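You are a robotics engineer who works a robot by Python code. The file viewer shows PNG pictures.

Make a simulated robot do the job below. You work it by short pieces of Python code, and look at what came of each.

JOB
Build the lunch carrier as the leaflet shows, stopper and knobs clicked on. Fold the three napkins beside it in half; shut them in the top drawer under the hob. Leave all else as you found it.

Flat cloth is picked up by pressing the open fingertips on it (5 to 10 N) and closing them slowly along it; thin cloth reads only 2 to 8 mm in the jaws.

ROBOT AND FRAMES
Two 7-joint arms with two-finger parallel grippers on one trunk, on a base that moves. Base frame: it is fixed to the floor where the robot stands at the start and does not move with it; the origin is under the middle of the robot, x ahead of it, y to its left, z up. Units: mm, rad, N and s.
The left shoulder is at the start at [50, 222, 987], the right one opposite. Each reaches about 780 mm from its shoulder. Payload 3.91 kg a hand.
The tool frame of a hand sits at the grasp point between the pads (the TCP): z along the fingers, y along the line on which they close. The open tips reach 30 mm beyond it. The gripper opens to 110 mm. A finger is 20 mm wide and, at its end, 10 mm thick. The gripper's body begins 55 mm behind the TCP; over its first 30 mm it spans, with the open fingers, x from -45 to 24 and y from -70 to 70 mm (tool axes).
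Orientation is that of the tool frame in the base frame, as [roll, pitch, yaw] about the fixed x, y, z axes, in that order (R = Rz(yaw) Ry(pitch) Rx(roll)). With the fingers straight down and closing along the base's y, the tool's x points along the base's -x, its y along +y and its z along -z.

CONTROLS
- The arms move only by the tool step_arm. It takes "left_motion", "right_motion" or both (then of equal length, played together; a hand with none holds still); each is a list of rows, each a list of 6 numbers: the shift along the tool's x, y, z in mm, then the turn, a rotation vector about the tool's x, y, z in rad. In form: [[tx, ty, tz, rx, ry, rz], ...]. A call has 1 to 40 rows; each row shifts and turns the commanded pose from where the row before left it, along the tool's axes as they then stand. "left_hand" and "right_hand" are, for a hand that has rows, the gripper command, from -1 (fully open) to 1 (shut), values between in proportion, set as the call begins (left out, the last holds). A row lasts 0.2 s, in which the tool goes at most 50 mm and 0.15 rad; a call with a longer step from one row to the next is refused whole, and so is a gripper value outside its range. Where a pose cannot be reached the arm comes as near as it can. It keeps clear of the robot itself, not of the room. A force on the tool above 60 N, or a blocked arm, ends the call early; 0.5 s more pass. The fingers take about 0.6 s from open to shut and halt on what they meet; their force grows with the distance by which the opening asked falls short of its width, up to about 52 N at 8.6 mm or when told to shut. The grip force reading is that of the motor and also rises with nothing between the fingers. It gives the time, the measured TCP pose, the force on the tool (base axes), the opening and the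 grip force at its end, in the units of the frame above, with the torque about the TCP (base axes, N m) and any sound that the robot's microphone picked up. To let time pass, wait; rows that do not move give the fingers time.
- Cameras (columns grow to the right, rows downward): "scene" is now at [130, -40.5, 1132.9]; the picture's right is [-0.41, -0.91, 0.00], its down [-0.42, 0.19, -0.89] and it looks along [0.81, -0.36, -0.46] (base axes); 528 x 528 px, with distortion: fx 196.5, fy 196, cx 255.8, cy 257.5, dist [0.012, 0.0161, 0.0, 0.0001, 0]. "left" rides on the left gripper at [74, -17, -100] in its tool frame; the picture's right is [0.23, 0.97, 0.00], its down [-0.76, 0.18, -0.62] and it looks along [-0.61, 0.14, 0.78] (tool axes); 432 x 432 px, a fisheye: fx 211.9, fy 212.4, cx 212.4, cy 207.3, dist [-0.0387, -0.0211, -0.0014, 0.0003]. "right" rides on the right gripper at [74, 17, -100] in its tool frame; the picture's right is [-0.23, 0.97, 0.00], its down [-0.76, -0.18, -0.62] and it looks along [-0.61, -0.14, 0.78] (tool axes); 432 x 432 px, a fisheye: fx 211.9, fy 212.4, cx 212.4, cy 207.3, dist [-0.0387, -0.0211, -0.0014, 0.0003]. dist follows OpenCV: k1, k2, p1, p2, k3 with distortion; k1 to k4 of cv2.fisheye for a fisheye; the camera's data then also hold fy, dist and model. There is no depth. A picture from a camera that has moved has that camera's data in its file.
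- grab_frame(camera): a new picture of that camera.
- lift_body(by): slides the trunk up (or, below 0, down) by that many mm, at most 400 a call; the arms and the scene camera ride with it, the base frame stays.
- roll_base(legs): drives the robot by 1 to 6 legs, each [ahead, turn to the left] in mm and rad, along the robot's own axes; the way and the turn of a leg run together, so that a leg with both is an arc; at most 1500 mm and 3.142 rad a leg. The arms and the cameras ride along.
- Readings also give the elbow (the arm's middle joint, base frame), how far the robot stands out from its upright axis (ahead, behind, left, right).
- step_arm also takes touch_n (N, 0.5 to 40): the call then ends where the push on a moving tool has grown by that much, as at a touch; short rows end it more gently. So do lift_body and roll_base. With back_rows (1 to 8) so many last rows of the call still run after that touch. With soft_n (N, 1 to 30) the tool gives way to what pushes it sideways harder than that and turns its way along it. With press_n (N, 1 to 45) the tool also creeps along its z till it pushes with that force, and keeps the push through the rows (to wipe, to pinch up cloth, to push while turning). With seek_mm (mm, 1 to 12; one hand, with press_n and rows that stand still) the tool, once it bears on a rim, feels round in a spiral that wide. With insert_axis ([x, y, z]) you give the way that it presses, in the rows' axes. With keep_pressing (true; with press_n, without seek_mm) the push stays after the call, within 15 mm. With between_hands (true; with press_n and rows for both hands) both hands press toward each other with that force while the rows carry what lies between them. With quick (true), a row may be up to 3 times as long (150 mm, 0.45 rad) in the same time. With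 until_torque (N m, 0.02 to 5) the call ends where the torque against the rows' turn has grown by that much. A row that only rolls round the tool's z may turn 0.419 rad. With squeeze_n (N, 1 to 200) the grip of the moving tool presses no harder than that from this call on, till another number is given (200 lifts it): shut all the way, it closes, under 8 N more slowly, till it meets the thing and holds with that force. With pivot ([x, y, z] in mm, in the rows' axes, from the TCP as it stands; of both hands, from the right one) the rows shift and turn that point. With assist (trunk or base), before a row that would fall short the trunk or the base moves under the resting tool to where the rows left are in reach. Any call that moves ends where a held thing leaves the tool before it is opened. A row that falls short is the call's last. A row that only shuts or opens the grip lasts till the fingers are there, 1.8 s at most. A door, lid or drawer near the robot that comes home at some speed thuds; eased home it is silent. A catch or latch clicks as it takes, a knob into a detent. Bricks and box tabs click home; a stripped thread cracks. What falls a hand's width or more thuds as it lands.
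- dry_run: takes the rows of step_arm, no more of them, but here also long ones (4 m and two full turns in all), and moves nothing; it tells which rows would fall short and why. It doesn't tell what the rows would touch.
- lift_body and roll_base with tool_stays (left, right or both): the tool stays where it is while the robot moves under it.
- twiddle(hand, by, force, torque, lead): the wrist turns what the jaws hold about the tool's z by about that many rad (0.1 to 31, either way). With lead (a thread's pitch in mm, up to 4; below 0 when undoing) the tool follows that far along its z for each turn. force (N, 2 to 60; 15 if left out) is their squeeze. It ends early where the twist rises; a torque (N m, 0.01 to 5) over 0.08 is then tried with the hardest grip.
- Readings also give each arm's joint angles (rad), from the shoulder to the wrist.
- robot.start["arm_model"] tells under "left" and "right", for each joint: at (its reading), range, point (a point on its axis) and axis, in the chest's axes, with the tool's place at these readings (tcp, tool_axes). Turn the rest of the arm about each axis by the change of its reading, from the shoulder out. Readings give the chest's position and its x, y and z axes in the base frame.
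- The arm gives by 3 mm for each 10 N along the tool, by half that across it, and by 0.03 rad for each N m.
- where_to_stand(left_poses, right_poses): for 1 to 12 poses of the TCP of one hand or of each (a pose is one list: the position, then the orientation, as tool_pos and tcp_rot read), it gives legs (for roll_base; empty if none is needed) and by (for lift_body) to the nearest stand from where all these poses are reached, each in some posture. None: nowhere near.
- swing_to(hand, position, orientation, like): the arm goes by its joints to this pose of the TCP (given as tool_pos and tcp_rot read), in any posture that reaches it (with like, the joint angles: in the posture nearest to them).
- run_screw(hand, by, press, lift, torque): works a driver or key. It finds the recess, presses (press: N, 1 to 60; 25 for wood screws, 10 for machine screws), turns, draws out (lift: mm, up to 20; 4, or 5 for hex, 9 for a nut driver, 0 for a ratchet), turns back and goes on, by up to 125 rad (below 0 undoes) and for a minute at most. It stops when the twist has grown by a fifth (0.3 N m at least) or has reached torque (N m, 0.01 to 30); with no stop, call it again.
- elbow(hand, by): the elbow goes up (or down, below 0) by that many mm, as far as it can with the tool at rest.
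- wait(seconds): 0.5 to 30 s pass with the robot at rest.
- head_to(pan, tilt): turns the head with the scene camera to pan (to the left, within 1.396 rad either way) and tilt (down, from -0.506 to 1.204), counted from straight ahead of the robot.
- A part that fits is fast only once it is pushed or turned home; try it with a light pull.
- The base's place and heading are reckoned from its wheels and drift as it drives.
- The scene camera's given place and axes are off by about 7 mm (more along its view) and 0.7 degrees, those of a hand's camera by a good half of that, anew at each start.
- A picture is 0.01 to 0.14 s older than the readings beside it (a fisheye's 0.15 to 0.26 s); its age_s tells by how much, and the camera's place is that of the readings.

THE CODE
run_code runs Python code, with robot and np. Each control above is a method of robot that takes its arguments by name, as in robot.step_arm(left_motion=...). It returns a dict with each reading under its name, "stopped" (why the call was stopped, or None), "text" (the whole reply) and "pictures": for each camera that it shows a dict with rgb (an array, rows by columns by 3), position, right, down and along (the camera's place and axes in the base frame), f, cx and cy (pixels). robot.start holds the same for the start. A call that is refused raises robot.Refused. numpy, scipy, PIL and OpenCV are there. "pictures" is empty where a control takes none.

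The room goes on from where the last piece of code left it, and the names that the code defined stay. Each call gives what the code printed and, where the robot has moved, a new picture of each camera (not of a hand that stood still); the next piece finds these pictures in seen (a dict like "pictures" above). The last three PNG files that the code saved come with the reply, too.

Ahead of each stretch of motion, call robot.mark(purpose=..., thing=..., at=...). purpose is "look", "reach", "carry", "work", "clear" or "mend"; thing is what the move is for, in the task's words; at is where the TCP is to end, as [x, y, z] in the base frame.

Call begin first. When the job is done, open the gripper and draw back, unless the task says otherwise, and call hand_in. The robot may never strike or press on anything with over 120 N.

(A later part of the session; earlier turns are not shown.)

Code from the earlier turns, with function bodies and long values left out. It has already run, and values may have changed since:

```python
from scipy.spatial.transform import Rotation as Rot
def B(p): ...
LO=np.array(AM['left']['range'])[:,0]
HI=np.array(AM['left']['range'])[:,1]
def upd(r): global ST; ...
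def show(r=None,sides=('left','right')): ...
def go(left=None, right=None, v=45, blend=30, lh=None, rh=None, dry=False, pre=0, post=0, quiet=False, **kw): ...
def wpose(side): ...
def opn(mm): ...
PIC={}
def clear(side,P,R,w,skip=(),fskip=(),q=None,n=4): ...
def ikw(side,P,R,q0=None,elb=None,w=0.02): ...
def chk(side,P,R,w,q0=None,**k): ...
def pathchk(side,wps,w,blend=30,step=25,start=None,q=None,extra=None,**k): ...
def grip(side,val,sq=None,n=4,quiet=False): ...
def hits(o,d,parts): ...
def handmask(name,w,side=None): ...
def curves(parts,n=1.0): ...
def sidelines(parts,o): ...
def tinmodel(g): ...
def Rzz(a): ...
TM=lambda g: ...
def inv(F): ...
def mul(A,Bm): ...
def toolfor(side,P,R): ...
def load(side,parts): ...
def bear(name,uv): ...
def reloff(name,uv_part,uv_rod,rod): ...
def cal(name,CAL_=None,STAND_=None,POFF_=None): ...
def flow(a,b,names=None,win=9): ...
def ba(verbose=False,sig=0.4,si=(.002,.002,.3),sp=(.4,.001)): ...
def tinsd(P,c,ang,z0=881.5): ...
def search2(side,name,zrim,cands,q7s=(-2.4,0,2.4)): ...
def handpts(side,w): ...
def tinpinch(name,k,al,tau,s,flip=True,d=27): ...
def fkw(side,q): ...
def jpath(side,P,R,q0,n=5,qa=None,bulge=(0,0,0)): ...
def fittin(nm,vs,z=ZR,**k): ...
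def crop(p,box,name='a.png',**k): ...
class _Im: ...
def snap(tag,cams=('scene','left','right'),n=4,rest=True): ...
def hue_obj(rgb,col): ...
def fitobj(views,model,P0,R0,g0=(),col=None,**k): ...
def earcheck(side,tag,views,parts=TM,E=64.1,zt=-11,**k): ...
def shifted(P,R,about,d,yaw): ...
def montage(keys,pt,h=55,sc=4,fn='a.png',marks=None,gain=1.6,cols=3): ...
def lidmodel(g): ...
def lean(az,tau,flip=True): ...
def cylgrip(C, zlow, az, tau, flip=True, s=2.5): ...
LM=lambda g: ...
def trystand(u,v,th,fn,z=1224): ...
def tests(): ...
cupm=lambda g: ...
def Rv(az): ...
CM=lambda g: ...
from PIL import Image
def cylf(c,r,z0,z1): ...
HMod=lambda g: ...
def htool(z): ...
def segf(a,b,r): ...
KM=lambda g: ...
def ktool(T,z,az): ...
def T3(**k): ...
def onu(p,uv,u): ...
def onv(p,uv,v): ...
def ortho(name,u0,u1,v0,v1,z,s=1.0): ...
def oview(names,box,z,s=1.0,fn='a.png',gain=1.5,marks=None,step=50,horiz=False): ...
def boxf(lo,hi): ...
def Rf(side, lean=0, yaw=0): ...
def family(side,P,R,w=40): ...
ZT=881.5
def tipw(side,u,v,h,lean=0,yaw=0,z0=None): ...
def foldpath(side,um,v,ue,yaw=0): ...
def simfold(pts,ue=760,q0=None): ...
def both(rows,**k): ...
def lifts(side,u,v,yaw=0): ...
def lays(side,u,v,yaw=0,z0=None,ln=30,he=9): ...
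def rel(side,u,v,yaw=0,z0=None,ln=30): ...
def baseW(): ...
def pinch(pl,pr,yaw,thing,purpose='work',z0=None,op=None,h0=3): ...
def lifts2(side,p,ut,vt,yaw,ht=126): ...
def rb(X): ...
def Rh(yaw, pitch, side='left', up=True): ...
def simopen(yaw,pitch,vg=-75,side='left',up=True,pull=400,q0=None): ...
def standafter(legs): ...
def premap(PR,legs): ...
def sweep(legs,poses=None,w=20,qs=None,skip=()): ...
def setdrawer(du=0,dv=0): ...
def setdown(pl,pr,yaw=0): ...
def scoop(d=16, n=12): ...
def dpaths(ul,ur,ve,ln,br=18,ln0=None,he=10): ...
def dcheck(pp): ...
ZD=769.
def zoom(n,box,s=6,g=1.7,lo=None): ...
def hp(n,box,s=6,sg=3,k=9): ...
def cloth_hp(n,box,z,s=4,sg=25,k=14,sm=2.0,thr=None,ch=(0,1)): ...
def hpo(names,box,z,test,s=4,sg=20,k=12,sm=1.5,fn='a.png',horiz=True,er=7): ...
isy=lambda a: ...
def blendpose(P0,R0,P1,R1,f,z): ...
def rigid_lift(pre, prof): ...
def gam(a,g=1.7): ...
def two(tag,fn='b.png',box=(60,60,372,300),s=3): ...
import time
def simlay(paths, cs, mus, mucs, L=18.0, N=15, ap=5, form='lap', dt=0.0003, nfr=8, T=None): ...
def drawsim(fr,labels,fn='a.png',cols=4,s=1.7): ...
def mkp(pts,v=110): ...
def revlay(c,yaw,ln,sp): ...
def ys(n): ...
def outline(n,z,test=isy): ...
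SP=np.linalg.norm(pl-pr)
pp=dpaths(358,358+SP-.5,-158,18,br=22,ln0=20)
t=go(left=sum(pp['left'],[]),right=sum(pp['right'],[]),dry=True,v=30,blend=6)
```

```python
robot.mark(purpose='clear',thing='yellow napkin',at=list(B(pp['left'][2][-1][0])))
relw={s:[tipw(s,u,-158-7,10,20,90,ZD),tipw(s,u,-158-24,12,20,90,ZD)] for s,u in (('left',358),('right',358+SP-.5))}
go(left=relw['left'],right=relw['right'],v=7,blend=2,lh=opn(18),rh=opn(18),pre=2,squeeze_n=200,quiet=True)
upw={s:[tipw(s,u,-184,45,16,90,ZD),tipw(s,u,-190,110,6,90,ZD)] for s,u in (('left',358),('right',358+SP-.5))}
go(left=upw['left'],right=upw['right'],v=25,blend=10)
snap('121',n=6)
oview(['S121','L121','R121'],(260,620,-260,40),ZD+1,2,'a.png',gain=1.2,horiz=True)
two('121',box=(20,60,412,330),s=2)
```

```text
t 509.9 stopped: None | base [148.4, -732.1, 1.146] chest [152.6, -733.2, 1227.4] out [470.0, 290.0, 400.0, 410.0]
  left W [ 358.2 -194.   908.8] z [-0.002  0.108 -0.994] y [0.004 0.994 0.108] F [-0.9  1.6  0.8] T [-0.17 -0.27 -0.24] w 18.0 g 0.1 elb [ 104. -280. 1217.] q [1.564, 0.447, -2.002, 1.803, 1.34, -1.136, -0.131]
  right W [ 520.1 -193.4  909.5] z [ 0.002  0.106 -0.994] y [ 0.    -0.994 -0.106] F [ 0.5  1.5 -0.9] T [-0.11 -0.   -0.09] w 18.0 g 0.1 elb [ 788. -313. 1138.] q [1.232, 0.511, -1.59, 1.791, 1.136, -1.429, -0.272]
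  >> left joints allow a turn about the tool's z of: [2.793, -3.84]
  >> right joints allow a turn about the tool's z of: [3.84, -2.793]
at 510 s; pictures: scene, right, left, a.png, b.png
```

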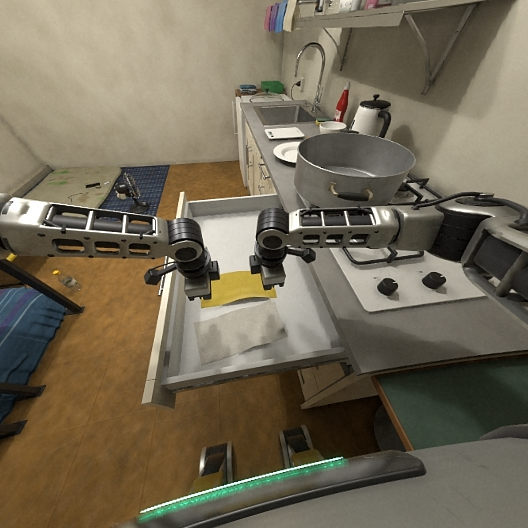

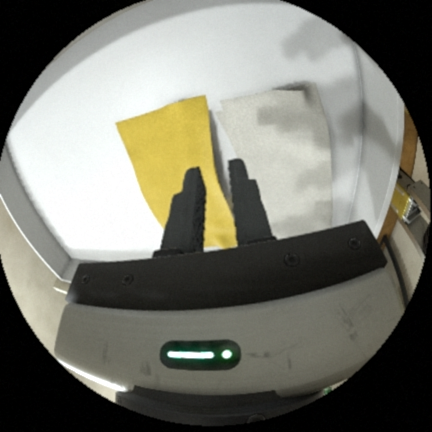

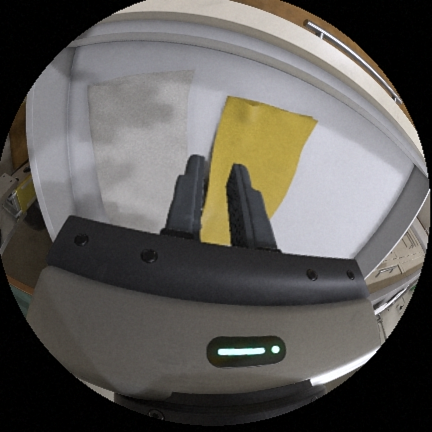

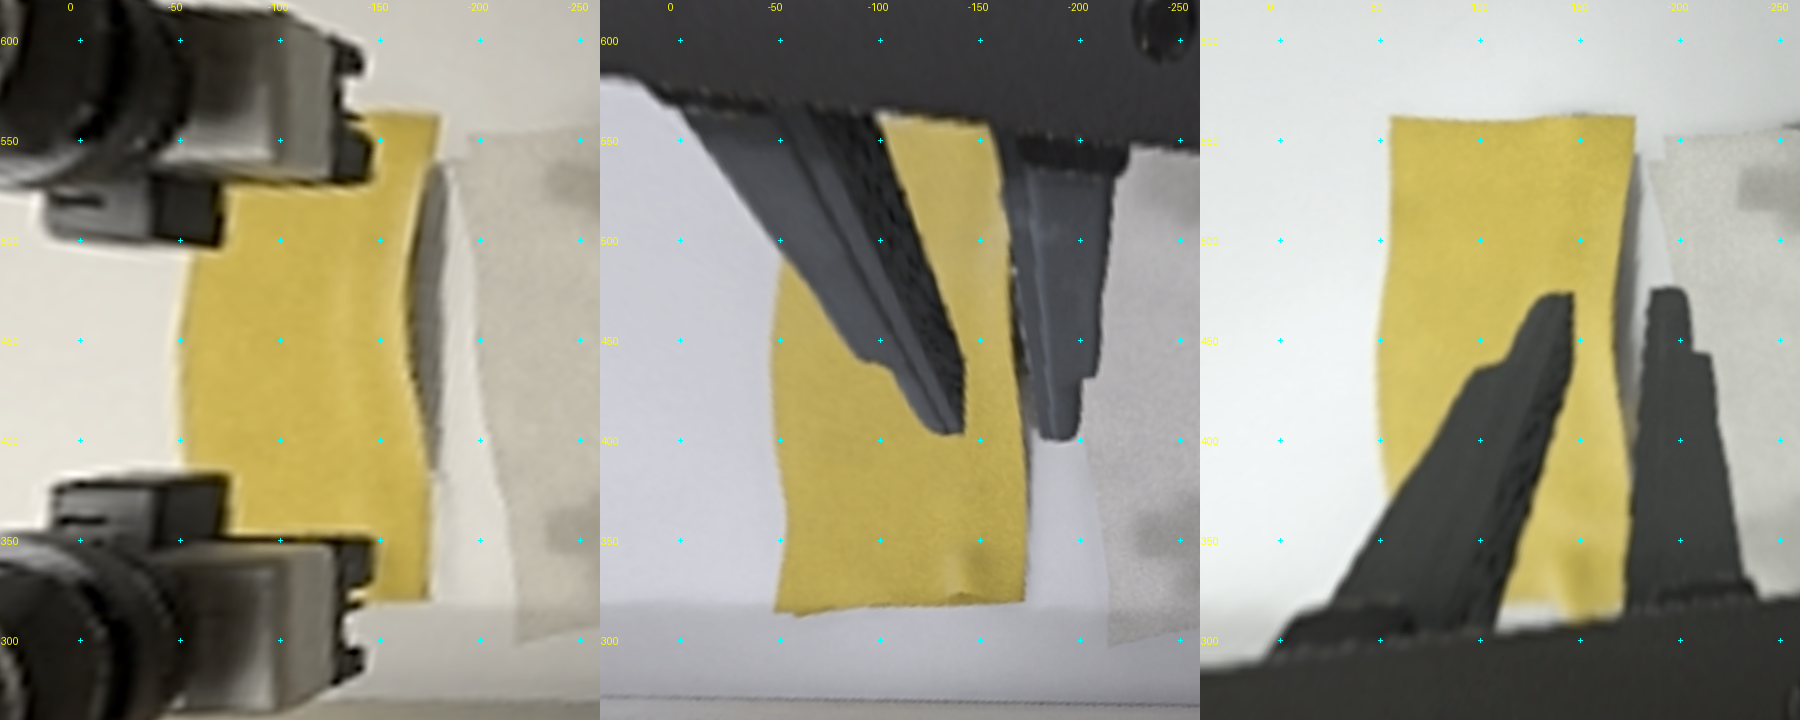

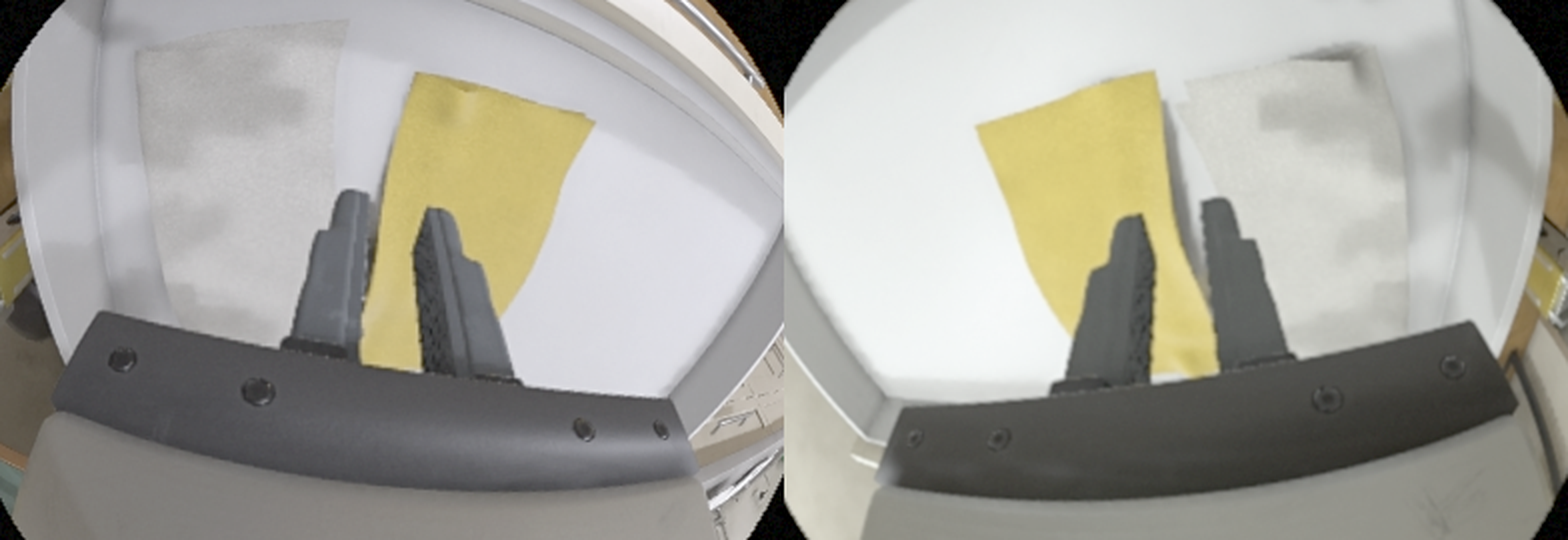

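```python
tv={'left':(np.array([352,-215,992.]),Rf('left',0,90)),'right':(np.array([518,-215,992.]),Rf('right',0,90))}
qs={s:pathchk(s,[tv[s]],37) for s in tv}
legs=[[-235,0],[0,-2.07]]
e=sweep(legs,tv,37,qs)
def tst():
    qq={}
    for s,p in (('left',(766,-1120)),('right',(762,-1286))):
        q0=qs[s] if s=='left' else np.array([1.1,.25,-.97,.86,.94,-1.63,-1.64])
        qq[s]=chk(s,*tipw(s,*p,3),37,q0=q0,skip=('table',))
        chk(s,*tipw(s,*p,3),37,q0=qs[s],skip=('table',))
    RP=revlay((862,-1160),0,8,165)
    for s in RP:
        q=qq[s]
        for P,R in (RP[s][0][0],RP[s][0][3],RP[s][0][-1],RP[s][1][1],RP[s][1][-1]): q=chk(s,P,R,18,q0=q,skip=('table',),n=3)
trystand(e[0][0],e[0][1],e[1],tst)
```

```text
left len 88 ikerr 0 qend [ 1.71  0.52 -1.89  1.9   1.61 -1.3  -0.2 ] limit margin [1.26 0.85 0.56 0.61 1.25 0.71 2.8 ] elb [  84. -290. 1259.] 
    [((93.3, 0.0), ('fing', 'dfront')), ((105.4, 0.0), ('fing', 'dfloor')), ((106.3, 0.0), ('fing', 'panel')), ((119.7, 0.0), ('cam', 'panel')), ((139.7, 0.28), ('body', 'panel'))]
right len 87 ikerr 0 qend [ 1.36  0.53 -1.47  1.88  1.39 -1.62 -0.25] limit margin [1.61 0.91 0.98 0.64 1.47 0.39 2.73] elb [ 792. -304. 1173.] 
    [((91.3, 0.0), ('elbow', 'pothandle')), ((92.0, 0.0), ('cam', 'counter')), ((100.6, 0.0), ('cam', 'hob')), ((101.0, 0.0), ('fore', 'pothandle')), ((118.2, 0.57), ('fing', 'counter'))]
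end [ 426. -846.    0.] -0.512 corner 321.0 [((49.0, 18), ('right', 'elbow', 'carrier')), ((50.0, 24), ('right', 'elbow', 'side')), ((53.0, 16), ('right', 'elbow', 'leaflet')), ((59.0, 23), ('right', 'elbow', 'switch')), ((61.0, 16), ('left', 'fing', 'counter')), ((62.0, 16), ('right', 'fore', 'leaflet'))]
left [  766. -1120.   914.] ik 0.0 0.0 [ 1.5  -0.05 -1.89  1.27  1.59 -1.25  0.27] elb [ 819. -851. 1196.] [(117.4, 'elbow', 'leaflet'), (137.6, 'fore', 'leaflet'), (152.5, 'fore', 'carrier'), (158.2, 'body', 'carrier')]
left [  766. -1120.   914.] ik 0.0 0.0 [ 1.5  -0.05 -1.89  1.27  1.59 -1.25  0.27] elb [ 819. -851. 1196.] [(117.4, 'elbow', 'leaflet'), (137.6, 'fore', 'leaflet'), (152.5, 'fore', 'carrier'), (158.2, 'body', 'carrier')]
right [  762. -1286.   914.] ik 0.0 0.0 [ 0.91  0.57 -0.91  1.4   0.99 -1.71 -1.48] elb [  475. -1297.  1075.] [(27.3, 'cam', 'side'), (66.1, 'elbow', 'side'), (78.2, 'wrist', 'switch'), (85.1, 'fore', 'switch')]
right [  762. -1286.   914.] ik 0.0 0.0 [ 1.29  0.68 -1.53  1.4   1.38 -1.4  -1.35] elb [  481. -1329.  1157.] [(27.3, 'cam', 'side'), (33.7, 'elbow', 'side'), (54.2, 'fore', 'side'), (60.1, 'fore', 'switch')]
left [  676. -1078.  1076.] ik 0.0 0.0 [ 1.82  0.02 -1.66  1.71  1.8  -1.45  0.61] elb [ 824. -831. 1294.] [(160.0, 'elbow', 'shelf'), (161.3, 'elbow', 'leaflet'), (181.5, 'fore', 'leaflet')]
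left [  750. -1078.  1022.] ik 0.0 0.0 [ 1.71  0.12 -1.77  1.61  1.71 -1.39  0.4 ] elb [ 843. -809. 1262.] [(128.5, 'elbow', 'leaflet'), (135.2, 'elbow', 'shelf'), (148.6, 'fore', 'leaflet')]
left [  866. -1078.   920.] ik 0.0 0.0 [ 1.46  0.14 -1.8   1.09  1.73 -1.32 -0.13] elb [ 846. -803. 1185.] [(38.7, 'body', 'carrier'), (41.2, 'wrist', 'carrier'), (41.5, 'body', 'green')]
left [  887. -1078.   923.] ik 0.0 0.0 [ 1.47  0.13 -1.82  1.05  1.7  -1.31 -0.16] elb [ 846. -805. 1189.] [(23.6, 'body', 'carrier'), (26.4, 'body', 'green'), (27.7, 'body', 'red')]
left [  850. -1078.   954.] ik 0.0 0.0 [ 1.56  0.16 -1.83  1.3   1.63 -1.31  0.08] elb [ 851. -798. 1216.] [(68.0, 'body', 'carrier'), (70.9, 'body', 'green'), (70.9, 'body', 'orange')]
right [  676. -1242.  1076.] ik 0.0 0.0 [ 1.16  0.84 -0.91  1.94  1.43 -1.99 -1.1 ] elb [  431. -1345.  1152.] [(17.6, 'elbow', 'side'), (38.1, 'fore', 'side'), (54.8, 'cam', 'switch')]
right [  750. -1242.  1022.] ik 0.0 0.0 [ 1.16  0.64 -1.03  1.64  1.25 -1.86 -1.21] elb [  483. -1322.  1135.] [(41.3, 'elbow', 'side'), (54.9, 'cam', 'switch'), (61.7, 'fore', 'side')]
right [  866. -1242.   920.] ik 0.0 0.0 [ 1.26  0.08 -1.2   0.58  1.11 -1.63 -1.62] elb [  607. -1210.  1140.] [(70.8, 'cam', 'side'), (123.8, 'body', 'plate'), (131.7, 'wrist', 'side')]
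right [  887. -1242.   923.] ik 0.0 0.0 [ 1.3   0.   -1.19  0.43  1.11 -1.55 -1.69] elb [  621. -1191.  1150.] [(70.8, 'cam', 'side'), (124.2, 'body', 'plate'), (125.0, 'body', 'red')]
right [  850. -1242.   954.] ik 0.0 0.0 [ 1.21  0.31 -1.15  1.05  1.12 -1.65 -1.44] elb [  562. -1263.  1129.] [(70.8, 'cam', 'side'), (95.4, 'elbow', 'switch'), (99.7, 'elbow', 'side')]
at 510 s; pictures: none, as the robot has not moved
```

```python
def evalstand(vT,th,c,yaw):
    res={}
    def f():
        c0=np.array([427,vT,0.]);worst=(1e9,);ik=0;mar=9
        RP=revlay(c,yaw,8,165)
        for s,p in (('left',(766,-1120)),('right',(762,-1286))):
            q=qs[s].copy();sg=1 if s=='left' else -1
            start=(c0+Rzz(th)@np.array([396,sg*83,0])+[0,0,992],Rf(s,0,np.degrees(th)))
            seq=[start,tipw(s,*p,40),tipw(s,*p,3),tipw(s,p[0]-5,p[1]+15,110),RP[s][0][0],RP[s][0][3],RP[s][0][-1],RP[s][1][1],RP[s][1][-1]]
            for a,b in zip(seq[:-1],seq[1:]):
                for t in (.5,1):
                    P=a[0]+(b[0]-a[0])*t;R=a[1]@Rot.from_rotvec(Rot.from_matrix(a[1].T@b[1]).as_rotvec()*t).as_matrix()
                    q,ep,er,e=ikw(s,P,R,q);ik=max(ik,ep,er*300);mar=min(mar,np.minimum(q-LO,HI-q).min())
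                    for d in clear(s,P,R,20,q=q,skip=('table','green','red','orange','blue','lid','cup','handle','rodL','rodR','cab','pot','hob','pothandle','panel','dfront','dside','dfloor','dhandle'),n=6):
                        if d[1] in ('elbow','fore') and d<worst: worst=d+(s,)
        res.update(w=worst,ik=round(ik,1),mar=round(mar,2))
    trystand(427,vT,th,f);return res
t0=time.time()
for vT in (-780,-810,-840):
    for th in (-.5,-.65,-.8):
        for c,yaw in (((868,-1140),-6),((866,-1045),-6)):
            print(vT,th,c,evalstand(vT,th,c,yaw))
print(time.time()-t0)
```

```text
-780 -0.5 (868, -1140) {'w': (24.3, 'fore', 'carrier', 'left'), 'ik': np.float64(35.0), 'mar': np.float64(0.02)}
-780 -0.5 (866, -1045) {'w': (46.6, 'fore', 'carrier', 'left'), 'ik': 0, 'mar': np.float64(0.06)}
-780 -0.65 (868, -1140) {'w': (24.3, 'fore', 'carrier', 'left'), 'ik': np.float64(27.7), 'mar': np.float64(0.02)}
-780 -0.65 (866, -1045) {'w': (46.7, 'fore', 'carrier', 'left'), 'ik': np.float64(4.9), 'mar': np.float64(0.08)}
-780 -0.8 (868, -1140) {'w': (24.3, 'fore', 'carrier', 'left'), 'ik': np.float64(51.8), 'mar': np.float64(0.08)}
-780 -0.8 (866, -1045) {'w': (43.3, 'elbow', 'leaflet', 'left'), 'ik': np.float64(29.5), 'mar': np.float64(0.02)}
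-810 -0.5 (868, -1140) {'w': (24.3, 'fore', 'carrier', 'left'), 'ik': 0, 'mar': np.float64(0.2)}
-810 -0.5 (866, -1045) {'w': (46.6, 'fore', 'carrier', 'left'), 'ik': 0, 'mar': np.float64(0.2)}
-810 -0.65 (868, -1140) {'w': (24.3, 'fore', 'carrier', 'left'), 'ik': np.float64(19.9), 'mar': np.float64(0.1)}
-810 -0.65 (866, -1045) {'w': (46.7, 'fore', 'carrier', 'left'), 'ik': np.float64(0.2), 'mar': np.float64(0.03)}
-810 -0.8 (868, -1140) {'w': (24.1, 'fore', 'carrier', 'left'), 'ik': np.float64(43.8), 'mar': np.float64(0.04)}
-810 -0.8 (866, -1045) {'w': (41.3, 'elbow', 'leaflet', 'left'), 'ik': np.float64(26.4), 'mar': np.float64(0.02)}
-840 -0.5 (868, -1140) {'w': (12.9, 'elbow', 'side', 'right'), 'ik': 0, 'mar': np.float64(0.28)}
-840 -0.5 (866, -1045) {'w': (25.0, 'elbow', 'side', 'right'), 'ik': 0, 'mar': np.float64(0.29)}
-840 -0.65 (868, -1140) {'w': (24.3, 'fore', 'carrier', 'left'), 'ik': np.float64(26.5), 'mar': np.float64(0.02)}
-840 -0.65 (866, -1045) {'w': (45.5, 'elbow', 'side', 'right'), 'ik': 0, 'mar': np.float64(0.1)}
-840 -0.8 (868, -1140) {'w': (23.3, 'fore', 'carrier', 'left'), 'ik': np.float64(36.9), 'mar': np.float64(0.02)}
-840 -0.8 (866, -1045) {'w': (42.2, 'elbow', 'leaflet', 'left'), 'ik': np.float64(25.2), 'mar': np.float64(0.02)}
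16.046628952026367
at 510 s; pictures: none, as the robot has not moved
```

```python
legs=[[-200,0],[0,-2.03]]
sweep(legs,tv,37,qs);sweep([[-200,0],[0,-2.1]],tv,37,qs)
robot.mark(purpose='reach',thing='pink napkin',at=list(B([766,-1120,ZT+33])))
go(left=[tv['left']],right=[tv['right']],v=35,lh=opn(37),rh=opn(37),quiet=True)
r=upd(robot.roll_base(legs=legs));show(r);print(baseW())
snap('122',n=6)
oview(['S122','L122','R122'],(660,1000,-1450,-1000),ZT+2,1.4,'a.png',gain=1.7,horiz=True)
```

```text
end [ 427. -811.    0.] -0.472 corner 321.0 [((52.0, 14), ('right', 'fing', 'counter')), ((52.0, 16), ('left', 'fing', 'counter')), ((53.0, 16), ('right', 'elbow', 'leaflet')), ((62.0, 16), ('right', 'fore', 'leaflet')), ((62.0, 18), ('right', 'elbow', 'carrier')), ((79.0, 18), ('right', 'elbow', 'lid'))]
end [ 427. -811.    0.] -0.542 corner 321.0 [((52.0, 14), ('right', 'fing', 'counter')), ((52.0, 16), ('left', 'fing', 'counter')), ((53.0, 16), ('right', 'elbow', 'leaflet')), ((59.0, 18), ('right', 'elbow', 'carrier')), ((62.0, 16), ('right', 'fore', 'leaflet')), ((78.0, 18), ('right', 'elbow', 'lid'))]
t 517.9 stopped: None | base [72.8, -915.2, -0.863] chest [70.6, -913.7, 1227.5] out [450.0, 290.0, 420.0, 410.0]
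  left W [ 823.4 -904.5  992.4] z [-0.002  0.005 -1.   ] y [ 0.905 -0.426 -0.004] F [2.1 0.6 1.7] T [-0.22  0.13 -0.14] w 36.8 g 0.1 elb [ 870. -632. 1261.] q [1.719, 0.517, -1.895, 1.899, 1.618, -1.297, -0.202]
  right W [  752.3 -1054.9   992. ] z [-0.002 -0.001 -1.   ] y [-0.905  0.426  0.002] F [ 0.9 -3.8 -0.8] T [0.49 0.12 0.08] w 36.8 g 0.1 elb [  555. -1265.  1175.] q [1.367, 0.527, -1.485, 1.876, 1.4, -1.609, -0.248]
(array([ 433.193, -809.465,    0.   ]), -0.451)
at 518 s; pictures: scene, right, left, a.png
```

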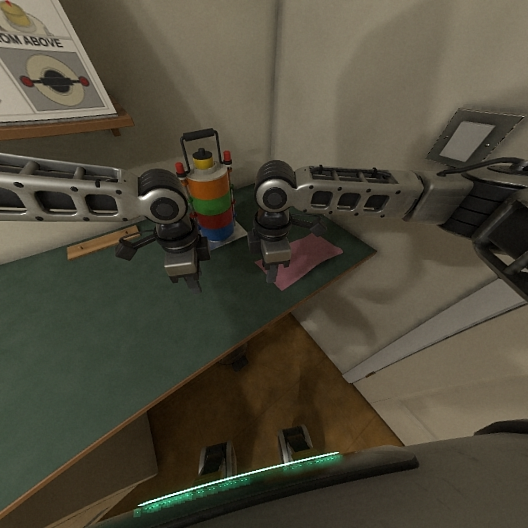

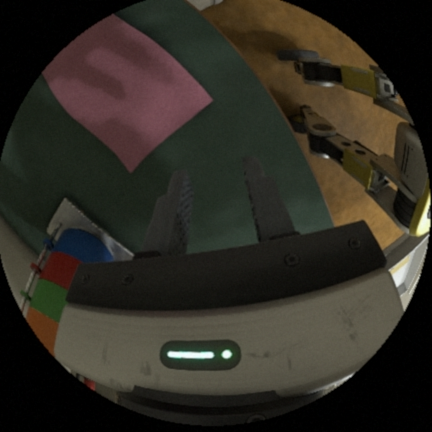

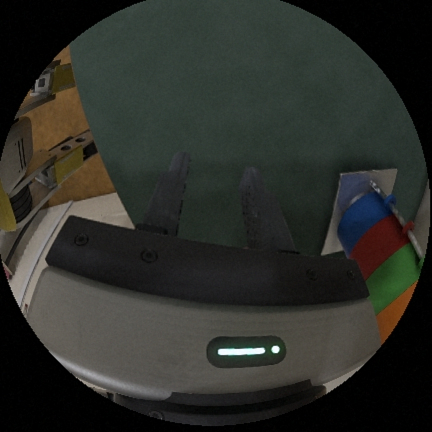

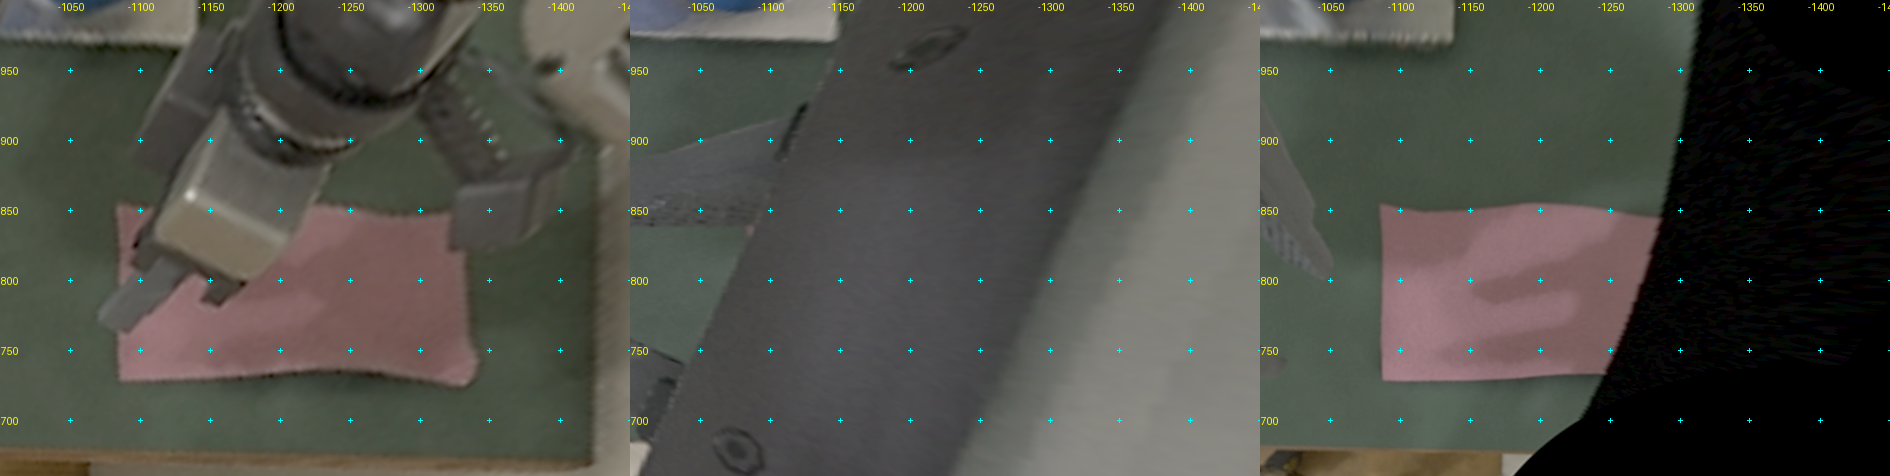

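```python
oview(['S122'],(620,1150,-1480,-900),ZT+2,1.6,'a.png',gain=1.7)
wl=[tipw('left',755,-1130,42,0,-1)];wr=[tipw('right',752,-1285,42,0,-1)]
pathchk('left',wl+[tipw('left',755,-1130,3,0,0)],37,skip=('table',));pathchk('right',wr+[tipw('right',752,-1285,3,0,0)],37,skip=('table',))
go(left=wl,right=wr,dry=True)
```

```text
left len 280 ikerr 0 qend [ 1.44 -0.33 -1.89  0.9   1.65 -1.28  0.12] limit margin [1.25 0.07 0.67 0.62 1.19 0.69 2.8 ] elb [ 768. -853. 1186.] 
    [((104.2, 0.09), ('elbow', 'leaflet')), ((109.2, 0.0), ('elbow', 'shelf')), ((112.3, 0.0), ('cam', 'leaflet')), ((114.5, 0.0), ('body', 'leaflet')), ((124.7, 0.27), ('body', 'carrier'))]
right len 274 ikerr 0 qend [ 1.27  0.84 -1.52  1.43  1.4  -1.37 -1.42] limit margin [1.6  0.93 1.04 0.64 1.44 0.4  1.58] elb [  471. -1307.  1165.] 
    [((28.3, 1.0), ('cam', 'side')), ((52.2, 0.82), ('elbow', 'side')), ((67.9, 0.82), ('cam', 'switch')), ((71.5, 0.91), ('fore', 'switch')), ((72.7, 0.82), ('fore', 'side'))]
dry 7 every row is in reach
at 518 s; pictures: scene, a.png
```

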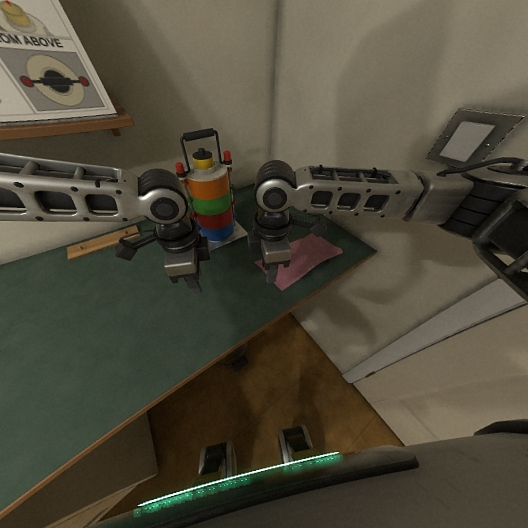

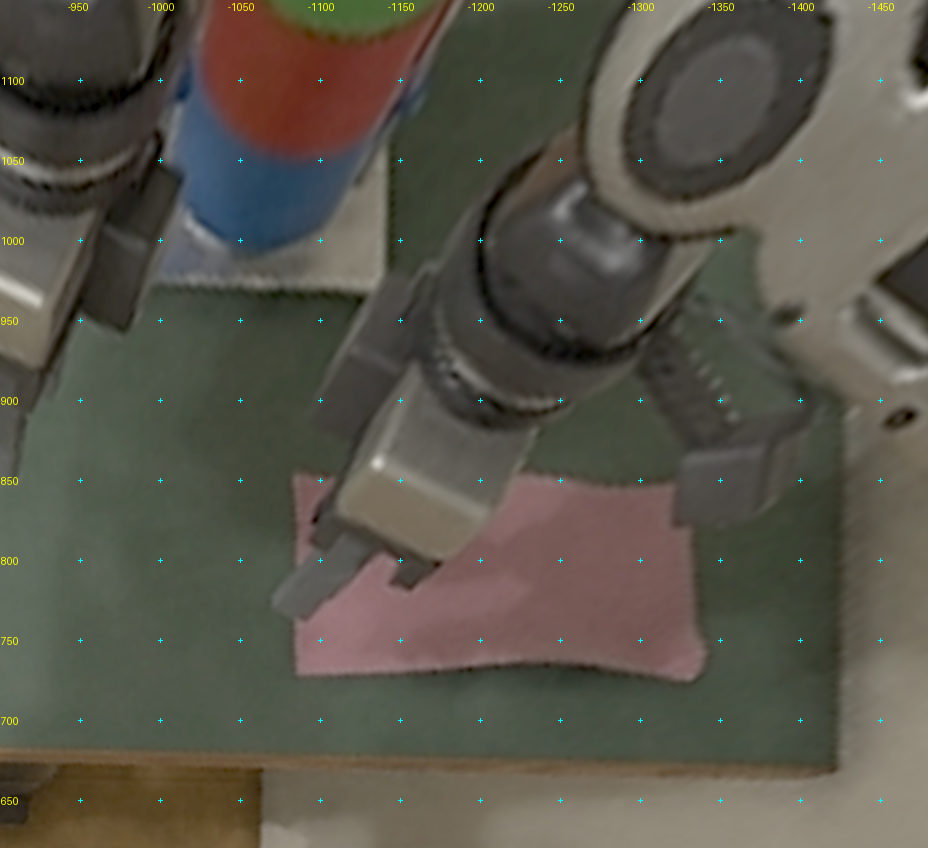

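```python
go(left=wl,right=wr,v=35)
snap('123',n=8)
oview(['L123','R123','S123'],(680,900,-1380,-1050),ZT+2,1.9,'a.png',gain=1.8,horiz=True)
two('123',box=(40,60,392,270),s=3)
```

```text
t 520.7 stopped: None | base [72.8, -915.2, -0.863] chest [70.8, -913.7, 1227.6] out [560.0, 290.0, 290.0, 500.0]
  left W [  754.2 -1130.3   953.8] z [-0.004  0.002 -1.   ] y [ 1.    -0.014 -0.004] F [ 1.6 -0.1  0. ] T [-0.05  0.41 -0.26] w 36.8 g 0.0 elb [ 776. -849. 1206.] q [1.51, -0.302, -1.82, 0.962, 1.658, -1.349, 0.129]
  right W [  751.7 -1285.1   953.3] z [-0.001  0.007 -1.   ] y [-1.     0.021  0.002] F [ 0.5 -3.3 -0.7] T [0.33 0.15 0.13] w 36.8 g 0.0 elb [  466. -1311.  1177.] q [1.314, 0.862, -1.466, 1.471, 1.421, -1.466, -1.398]
  >> left joints allow a turn about the tool's z of: [3.142, -2.967]
  >> right joints allow a turn about the tool's z of: [4.363, -1.571]
at 521 s; pictures: scene, right, left, a.png
```

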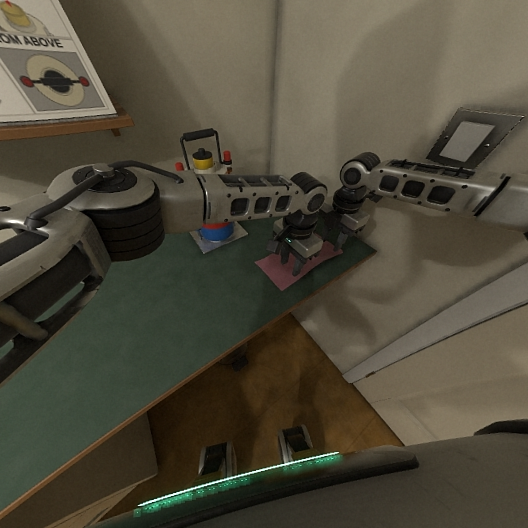

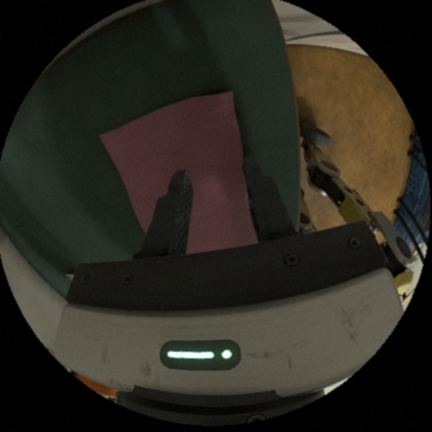

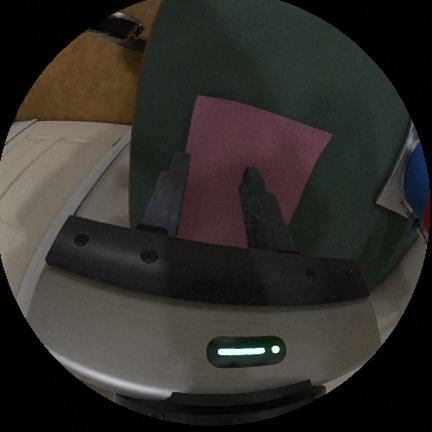

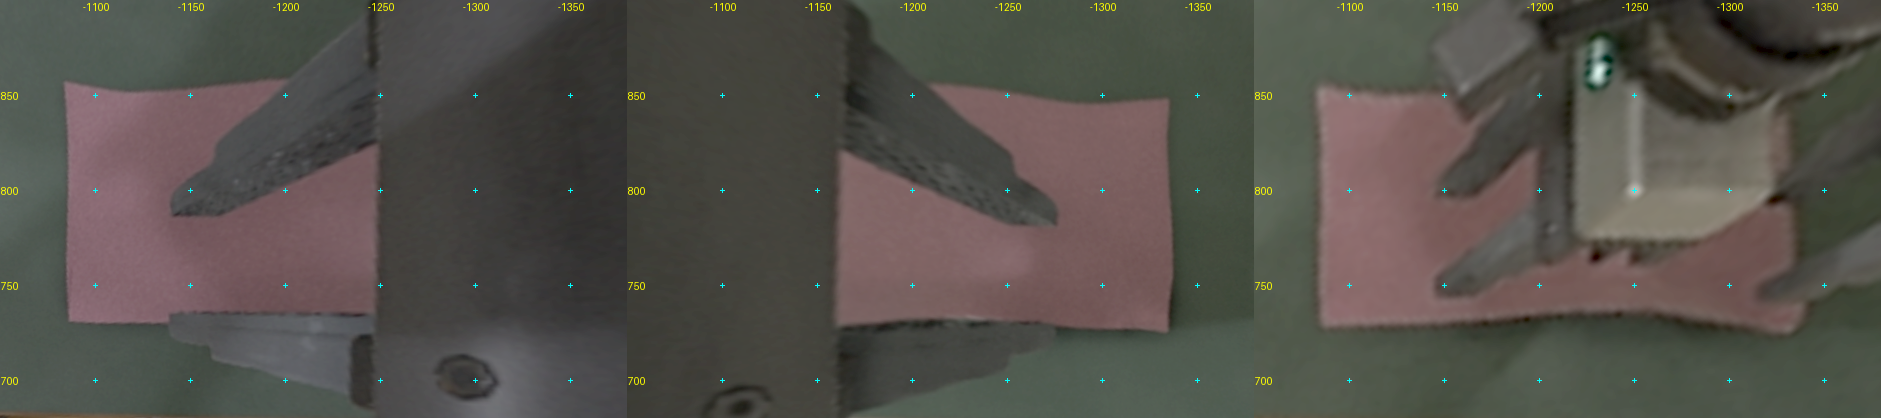

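```python
t=go(left=[tipw('left',759.5,-1129,0,0,-1)],right=[tipw('right',757,-1286,0,0,-1)],dry=True);assert 'every row' in t
pinch((759.5,-1129),(757,-1286),-1,'pink napkin',purpose='reach')
snap('124',n=12,rest=False)
oview(['L124','R124','S124'],(680,900,-1380,-1050),ZT+2,1.9,'a.png',gain=1.8,horiz=True)
Image.fromarray(np.vstack([zoom('L124',(180,100,370,260),5),zoom('R124',(70,95,260,255),5)])).save('b.png')
```

```text
dry 1 every row is in reach
t 523.0 stopped: None | base [72.8, -915.2, -0.863] chest [70.3, -912.6, 1227.7] out [560.0, 290.0, 290.0, 490.0]
  left W [  759.3 -1128.1   911.5] z [ 0.006 -0.005 -1.   ] y [ 1.    -0.025  0.007] F [ 1.3 -1.1  6. ] T [ 0.07  0.13 -0.13] w 36.8 g 0.3 elb [ 769. -851. 1184.] q [1.435, -0.321, -1.894, 0.897, 1.639, -1.269, 0.089]
  right W [  756.9 -1286.1   911.1] z [ 0.002 -0.007 -1.   ] y [-1.     0.012 -0.002] F [-0.5 -1.   9. ] T [0.12 0.18 0.18] w 36.8 g 0.1 elb [  476. -1304.  1162.] q [1.262, 0.817, -1.517, 1.396, 1.384, -1.367, -1.419]
  >> left joints allow a turn about the tool's z of: [2.967, -2.967]
  >> right joints allow a turn about the tool's z of: [4.363, -1.571]
t 527.6 stopped: None | base [72.8, -915.2, -0.863] chest [69.8, -912.1, 1227.5] out [560.0, 290.0, 290.0, 490.0]
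  left W [  756.9 -1129.3   911.4] z [ 0.002 -0.002 -1.   ] y [ 1.    -0.024  0.002] F [-2.3 -0.3  8.1] T [-0.01  0.05  0.04] w 2.0 g 6.9 elb [ 767. -853. 1182.] q [1.429, -0.33, -1.887, 0.881, 1.641, -1.278, 0.082]
  right W [  755.2 -1285.    911.1] z [-0.004 -0.003 -1.   ] y [-1.     0.014  0.004] F [-4.   0.2  7.7] T [0.29 0.07 0.  ] w 1.7 g 39.4 elb [  475. -1305.  1162.] q [1.258, 0.817, -1.513, 1.398, 1.386, -1.372, -1.417]
  >> left joints allow a turn about the tool's z of: [2.967, -2.967]
  >> right joints allow a turn about the tool's z of: [4.363, -1.571]
at 528 s; pictures: scene, right, left, a.png, b.png
```

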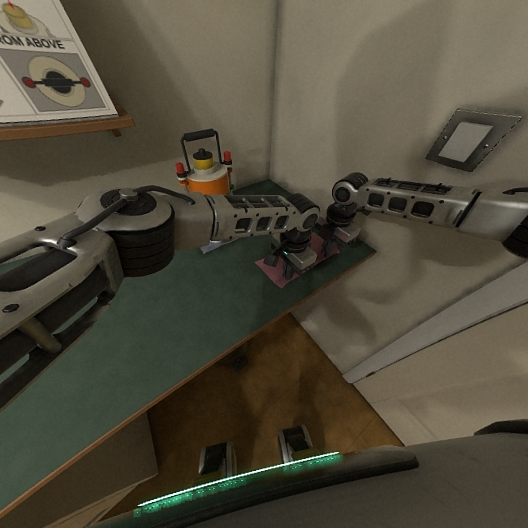

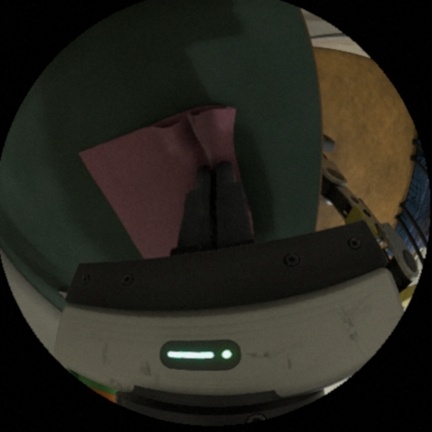

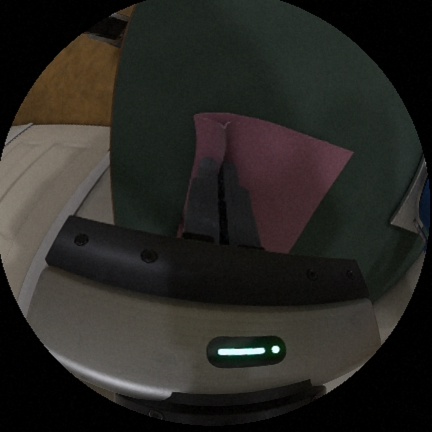

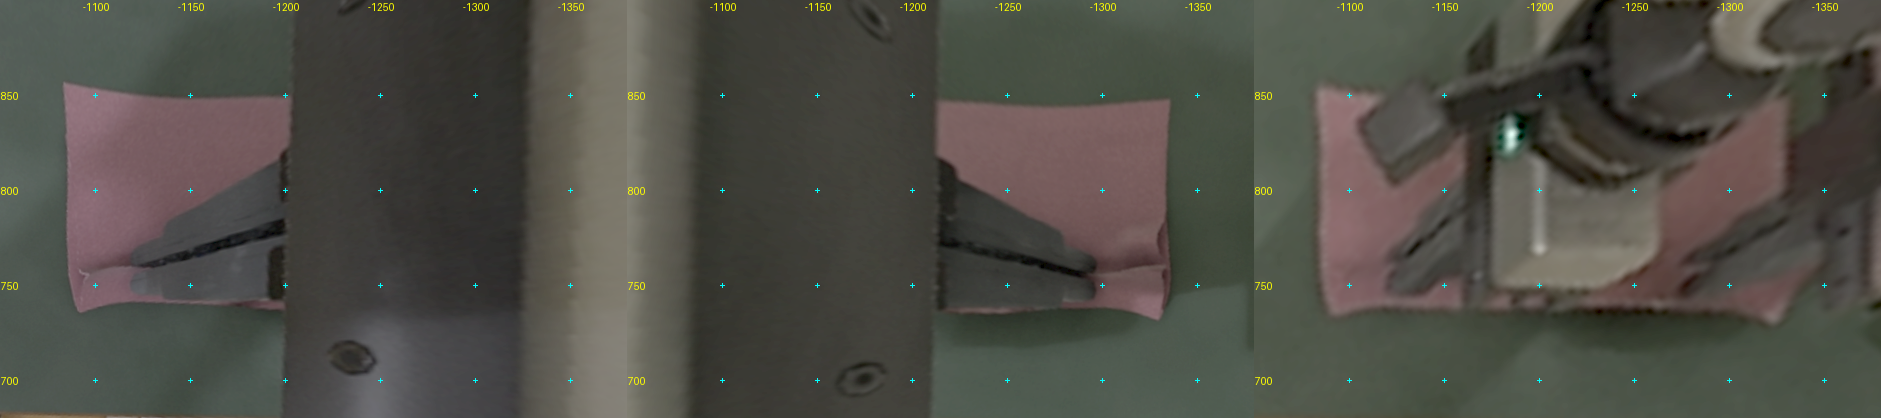

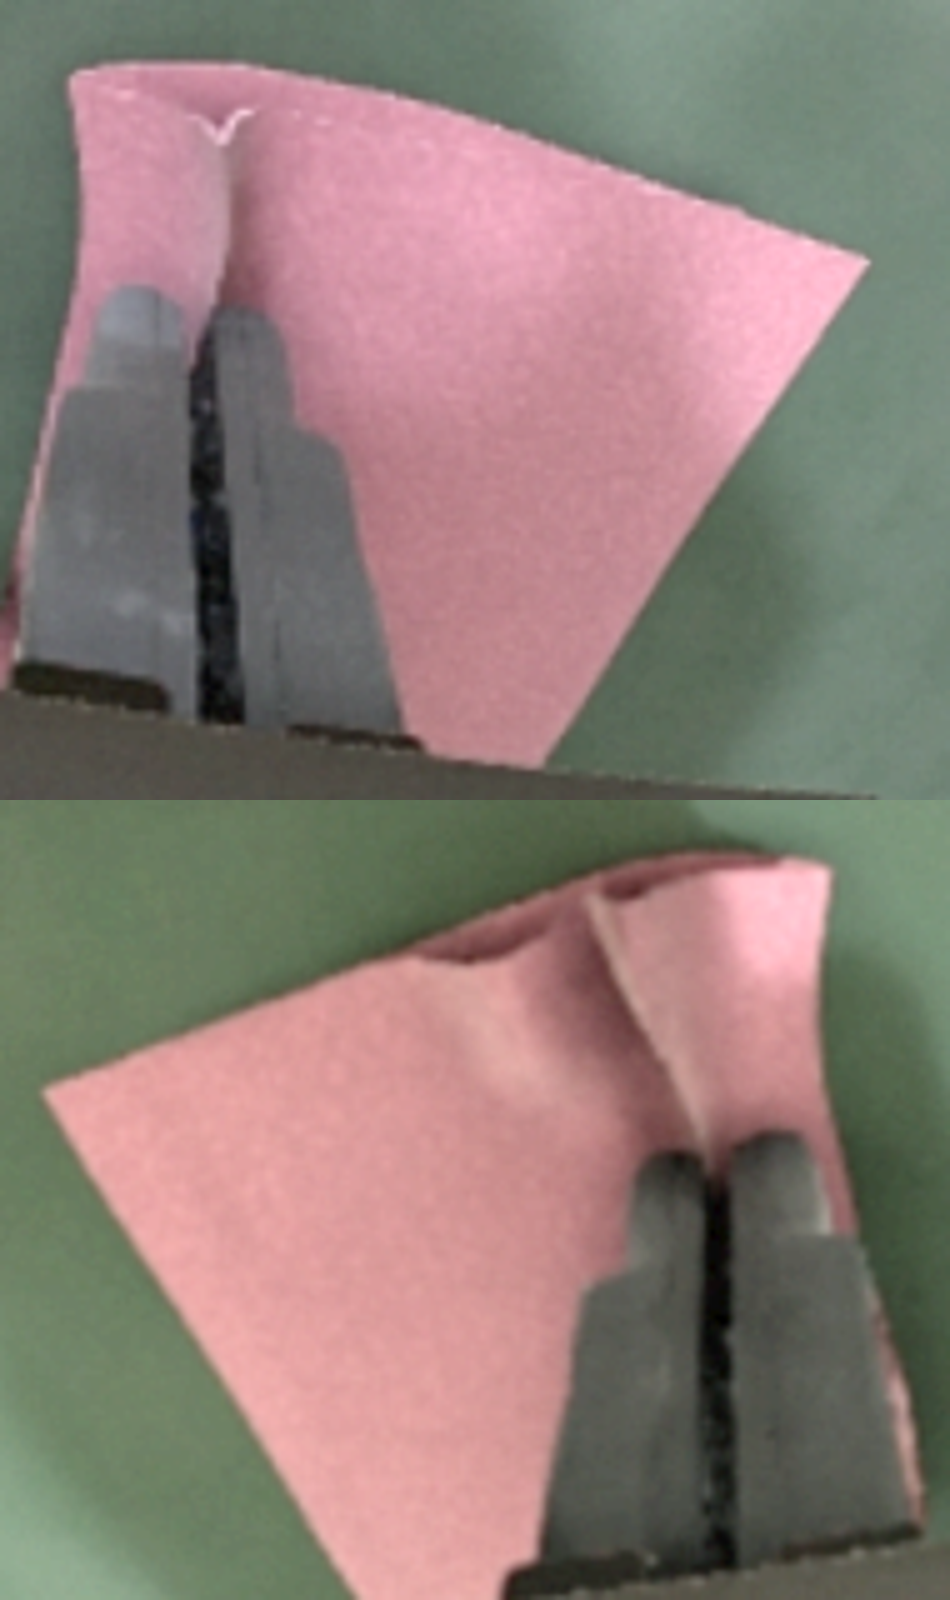

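```python
pl,_=wpose('left');pr,_=wpose('right');SP=np.linalg.norm(pl-pr);print(SP)
RPc=revlay((866,-1050),-6,8,SP-1)
RP=revlay((855,-1055),-6,8,SP-1)
pre={s:(RP[s][0][0][0]+[0,0,6],RP[s][0][0][1]) for s in RP}
LP=rigid_lift(pre,[(0,.15),(.08,.45),(.25,.72),(.5,.9),(.75,.98),(1,1)])
for s in RP:
    q=pathchk(s,LP[s],3,step=15,blend=15,skip=('table',));q=pathchk(s,RPc[s][0],3,step=10,blend=10,skip=('table',),start=LP[s][-1],q=q);pathchk(s,RPc[s][1],37,step=6,blend=6,start=RPc[s][0][-1],q=q,skip=('table',))
go(left=LP['left']+sum(RP['left'],[]),right=LP['right']+sum(RP['right'],[]),dry=True,v=30,blend=6)
```

```text
155.71544560511632
left len 292 ikerr 0 qend [ 1.84  0.18 -1.65  2.01  1.8  -1.44  0.58] limit margin [1.13 0.07 0.68 0.5  1.06 0.56 2.42] elb [ 844. -725. 1306.] 
    [((143.9, 1.0), ('elbow', 'shelf')), ((149.7, 1.0), ('elbow', 'leaflet')), ((154.7, 0.0), ('fore', 'leaflet')), ((155.7, 0.51), ('body', 'leaflet')), ((165.9, 1.0), ('fore', 'shelf'))]
left len 266 ikerr 0 qend [ 1.47  0.27 -1.83  1.27  1.7  -1.3  -0.24] limit margin [1.13 0.58 0.73 0.5  1.06 0.57 2.42] elb [ 859. -704. 1194.] 
    [((36.1, 1.0), ('body', 'carrier')), ((39.1, 1.0), ('body', 'green')), ((39.9, 1.0), ('body', 'red')), ((40.6, 1.0), ('wrist', 'carrier')), ((69.3, 0.86), ('body', 'orange'))]
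left len 94 ikerr 0 qend [ 1.58  0.3  -1.86  1.5   1.6  -1.29 -0.03] limit margin [1.39 0.66 0.71 1.02 1.15 0.7  2.74] elb [ 863. -694. 1224.] 
    [((22.7, 0.32), ('body', 'carrier')), ((25.7, 0.32), ('body', 'green')), ((26.9, 0.32), ('body', 'red')), ((31.8, 0.26), ('wrist', 'carrier')), ((32.3, 0.51), ('body', 'orange'))]
right len 297 ikerr 0 qend [ 1.54  0.89 -1.37  2.2   1.66 -1.73 -0.6 ] limit margin [1.43 1.22 1.05 0.31 1.2  0.28 1.58] elb [  462. -1315.  1226.] 
    [((28.7, 0.0), ('cam', 'side')), ((39.0, 0.3), ('cam', 'switch')), ((44.1, 0.71), ('elbow', 'side')), ((64.6, 0.71), ('fore', 'side')), ((73.4, 0.05), ('fore', 'switch'))]
right len 266 ikerr 0 qend [ 1.33  0.23 -1.55  0.98  1.45 -1.54 -1.16] limit margin [1.43 0.63 1.01 0.31 1.2  0.28 1.84] elb [  612. -1198.  1158.] 
    [((47.6, 0.0), ('elbow', 'side')), ((60.6, 1.0), ('body', 'carrier')), ((63.3, 1.0), ('body', 'green')), ((63.7, 1.0), ('body', 'red')), ((64.5, 1.0), ('wrist', 'carrier'))]
right len 94 ikerr 0 qend [ 1.37  0.4  -1.54  1.32  1.4  -1.48 -0.99] limit margin [1.6  0.59 1.01 0.88 1.41 0.47 1.81] elb [  582. -1239.  1172.] 
    [((50.2, 0.32), ('body', 'carrier')), ((52.9, 0.32), ('body', 'green')), ((53.8, 0.32), ('body', 'red')), ((57.0, 0.26), ('wrist', 'carrier')), ((57.5, 0.51), ('body', 'orange'))]
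dry 23 every row is in reach
at 528 s; pictures: scene
```

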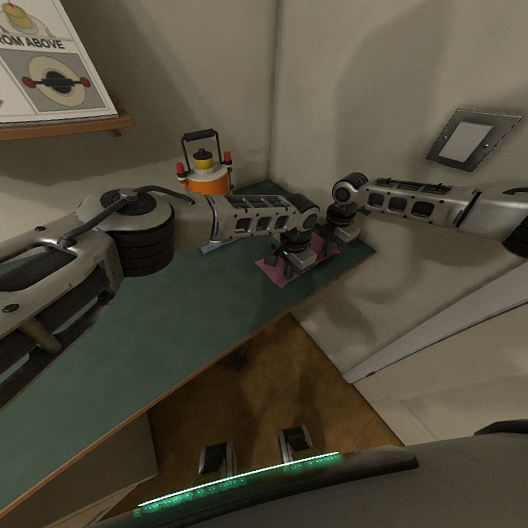

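```python
RP=revlay((846,-1055),-4,8,SP-1)
pre={s:(RP[s][0][0][0]+[0,0,6],RP[s][0][0][1]) for s in RP}
LP=rigid_lift(pre,[(0,.15),(.08,.45),(.25,.72),(.5,.9),(.75,.98),(1,1)])
t=go(left=LP['left']+sum(RP['left'],[]),right=LP['right']+sum(RP['right'],[]),dry=True,v=30,blend=6);assert 'every row' in t
robot.mark(purpose='carry',thing='pink napkin',at=list(B(RP['left'][0][-1][0])))
go(left=LP['left'],right=LP['right'],v=22,blend=15,lh=1,rh=1,squeeze_n=25)
snap('125')
Image.fromarray(np.hstack([zoom('L125',(180,70,260,175),8),zoom('R125',(170,70,250,175),8)])).save('b.png')
crop(PIC['S125'],(180,220,380,380),'a.png',gain=1.6,scale=5)
```

```text
dry 23 every row is in reach
t 531.0 stopped: None | base [72.8, -915.2, -0.863] chest [70.6, -913.7, 1228.7] out [400.0, 290.0, 300.0, 510.0]
  left W [ 667.4 -964.6 1078.4] z [ 0.002 -0.    -1.   ] y [ 0.998 -0.065  0.002] F [ 1.9 -0.5  1.1] T [-0.03  0.17 -0.24] w 2.0 g 25.1 elb [ 842. -738. 1304.] q [1.831, 0.143, -1.644, 2.007, 1.789, -1.433, 0.66]
  right W [  655.8 -1119.5  1075.5] z [ 0.003 -0.002 -1.   ] y [-0.998  0.069 -0.004] F [ 0.4 -2.3  0.2] T [ 0.26 -0.18 -0.01] w 2.0 g 26.6 elb [  452. -1319.  1221.] q [1.511, 0.93, -1.361, 2.232, 1.637, -1.719, -0.653]
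  >> left joints allow a turn about the tool's z of: [3.665, -2.967]
  >> right joints allow a turn about the tool's z of: [3.665, -2.269]
at 532 s; pictures: scene, right, left, b.png, a.png
```

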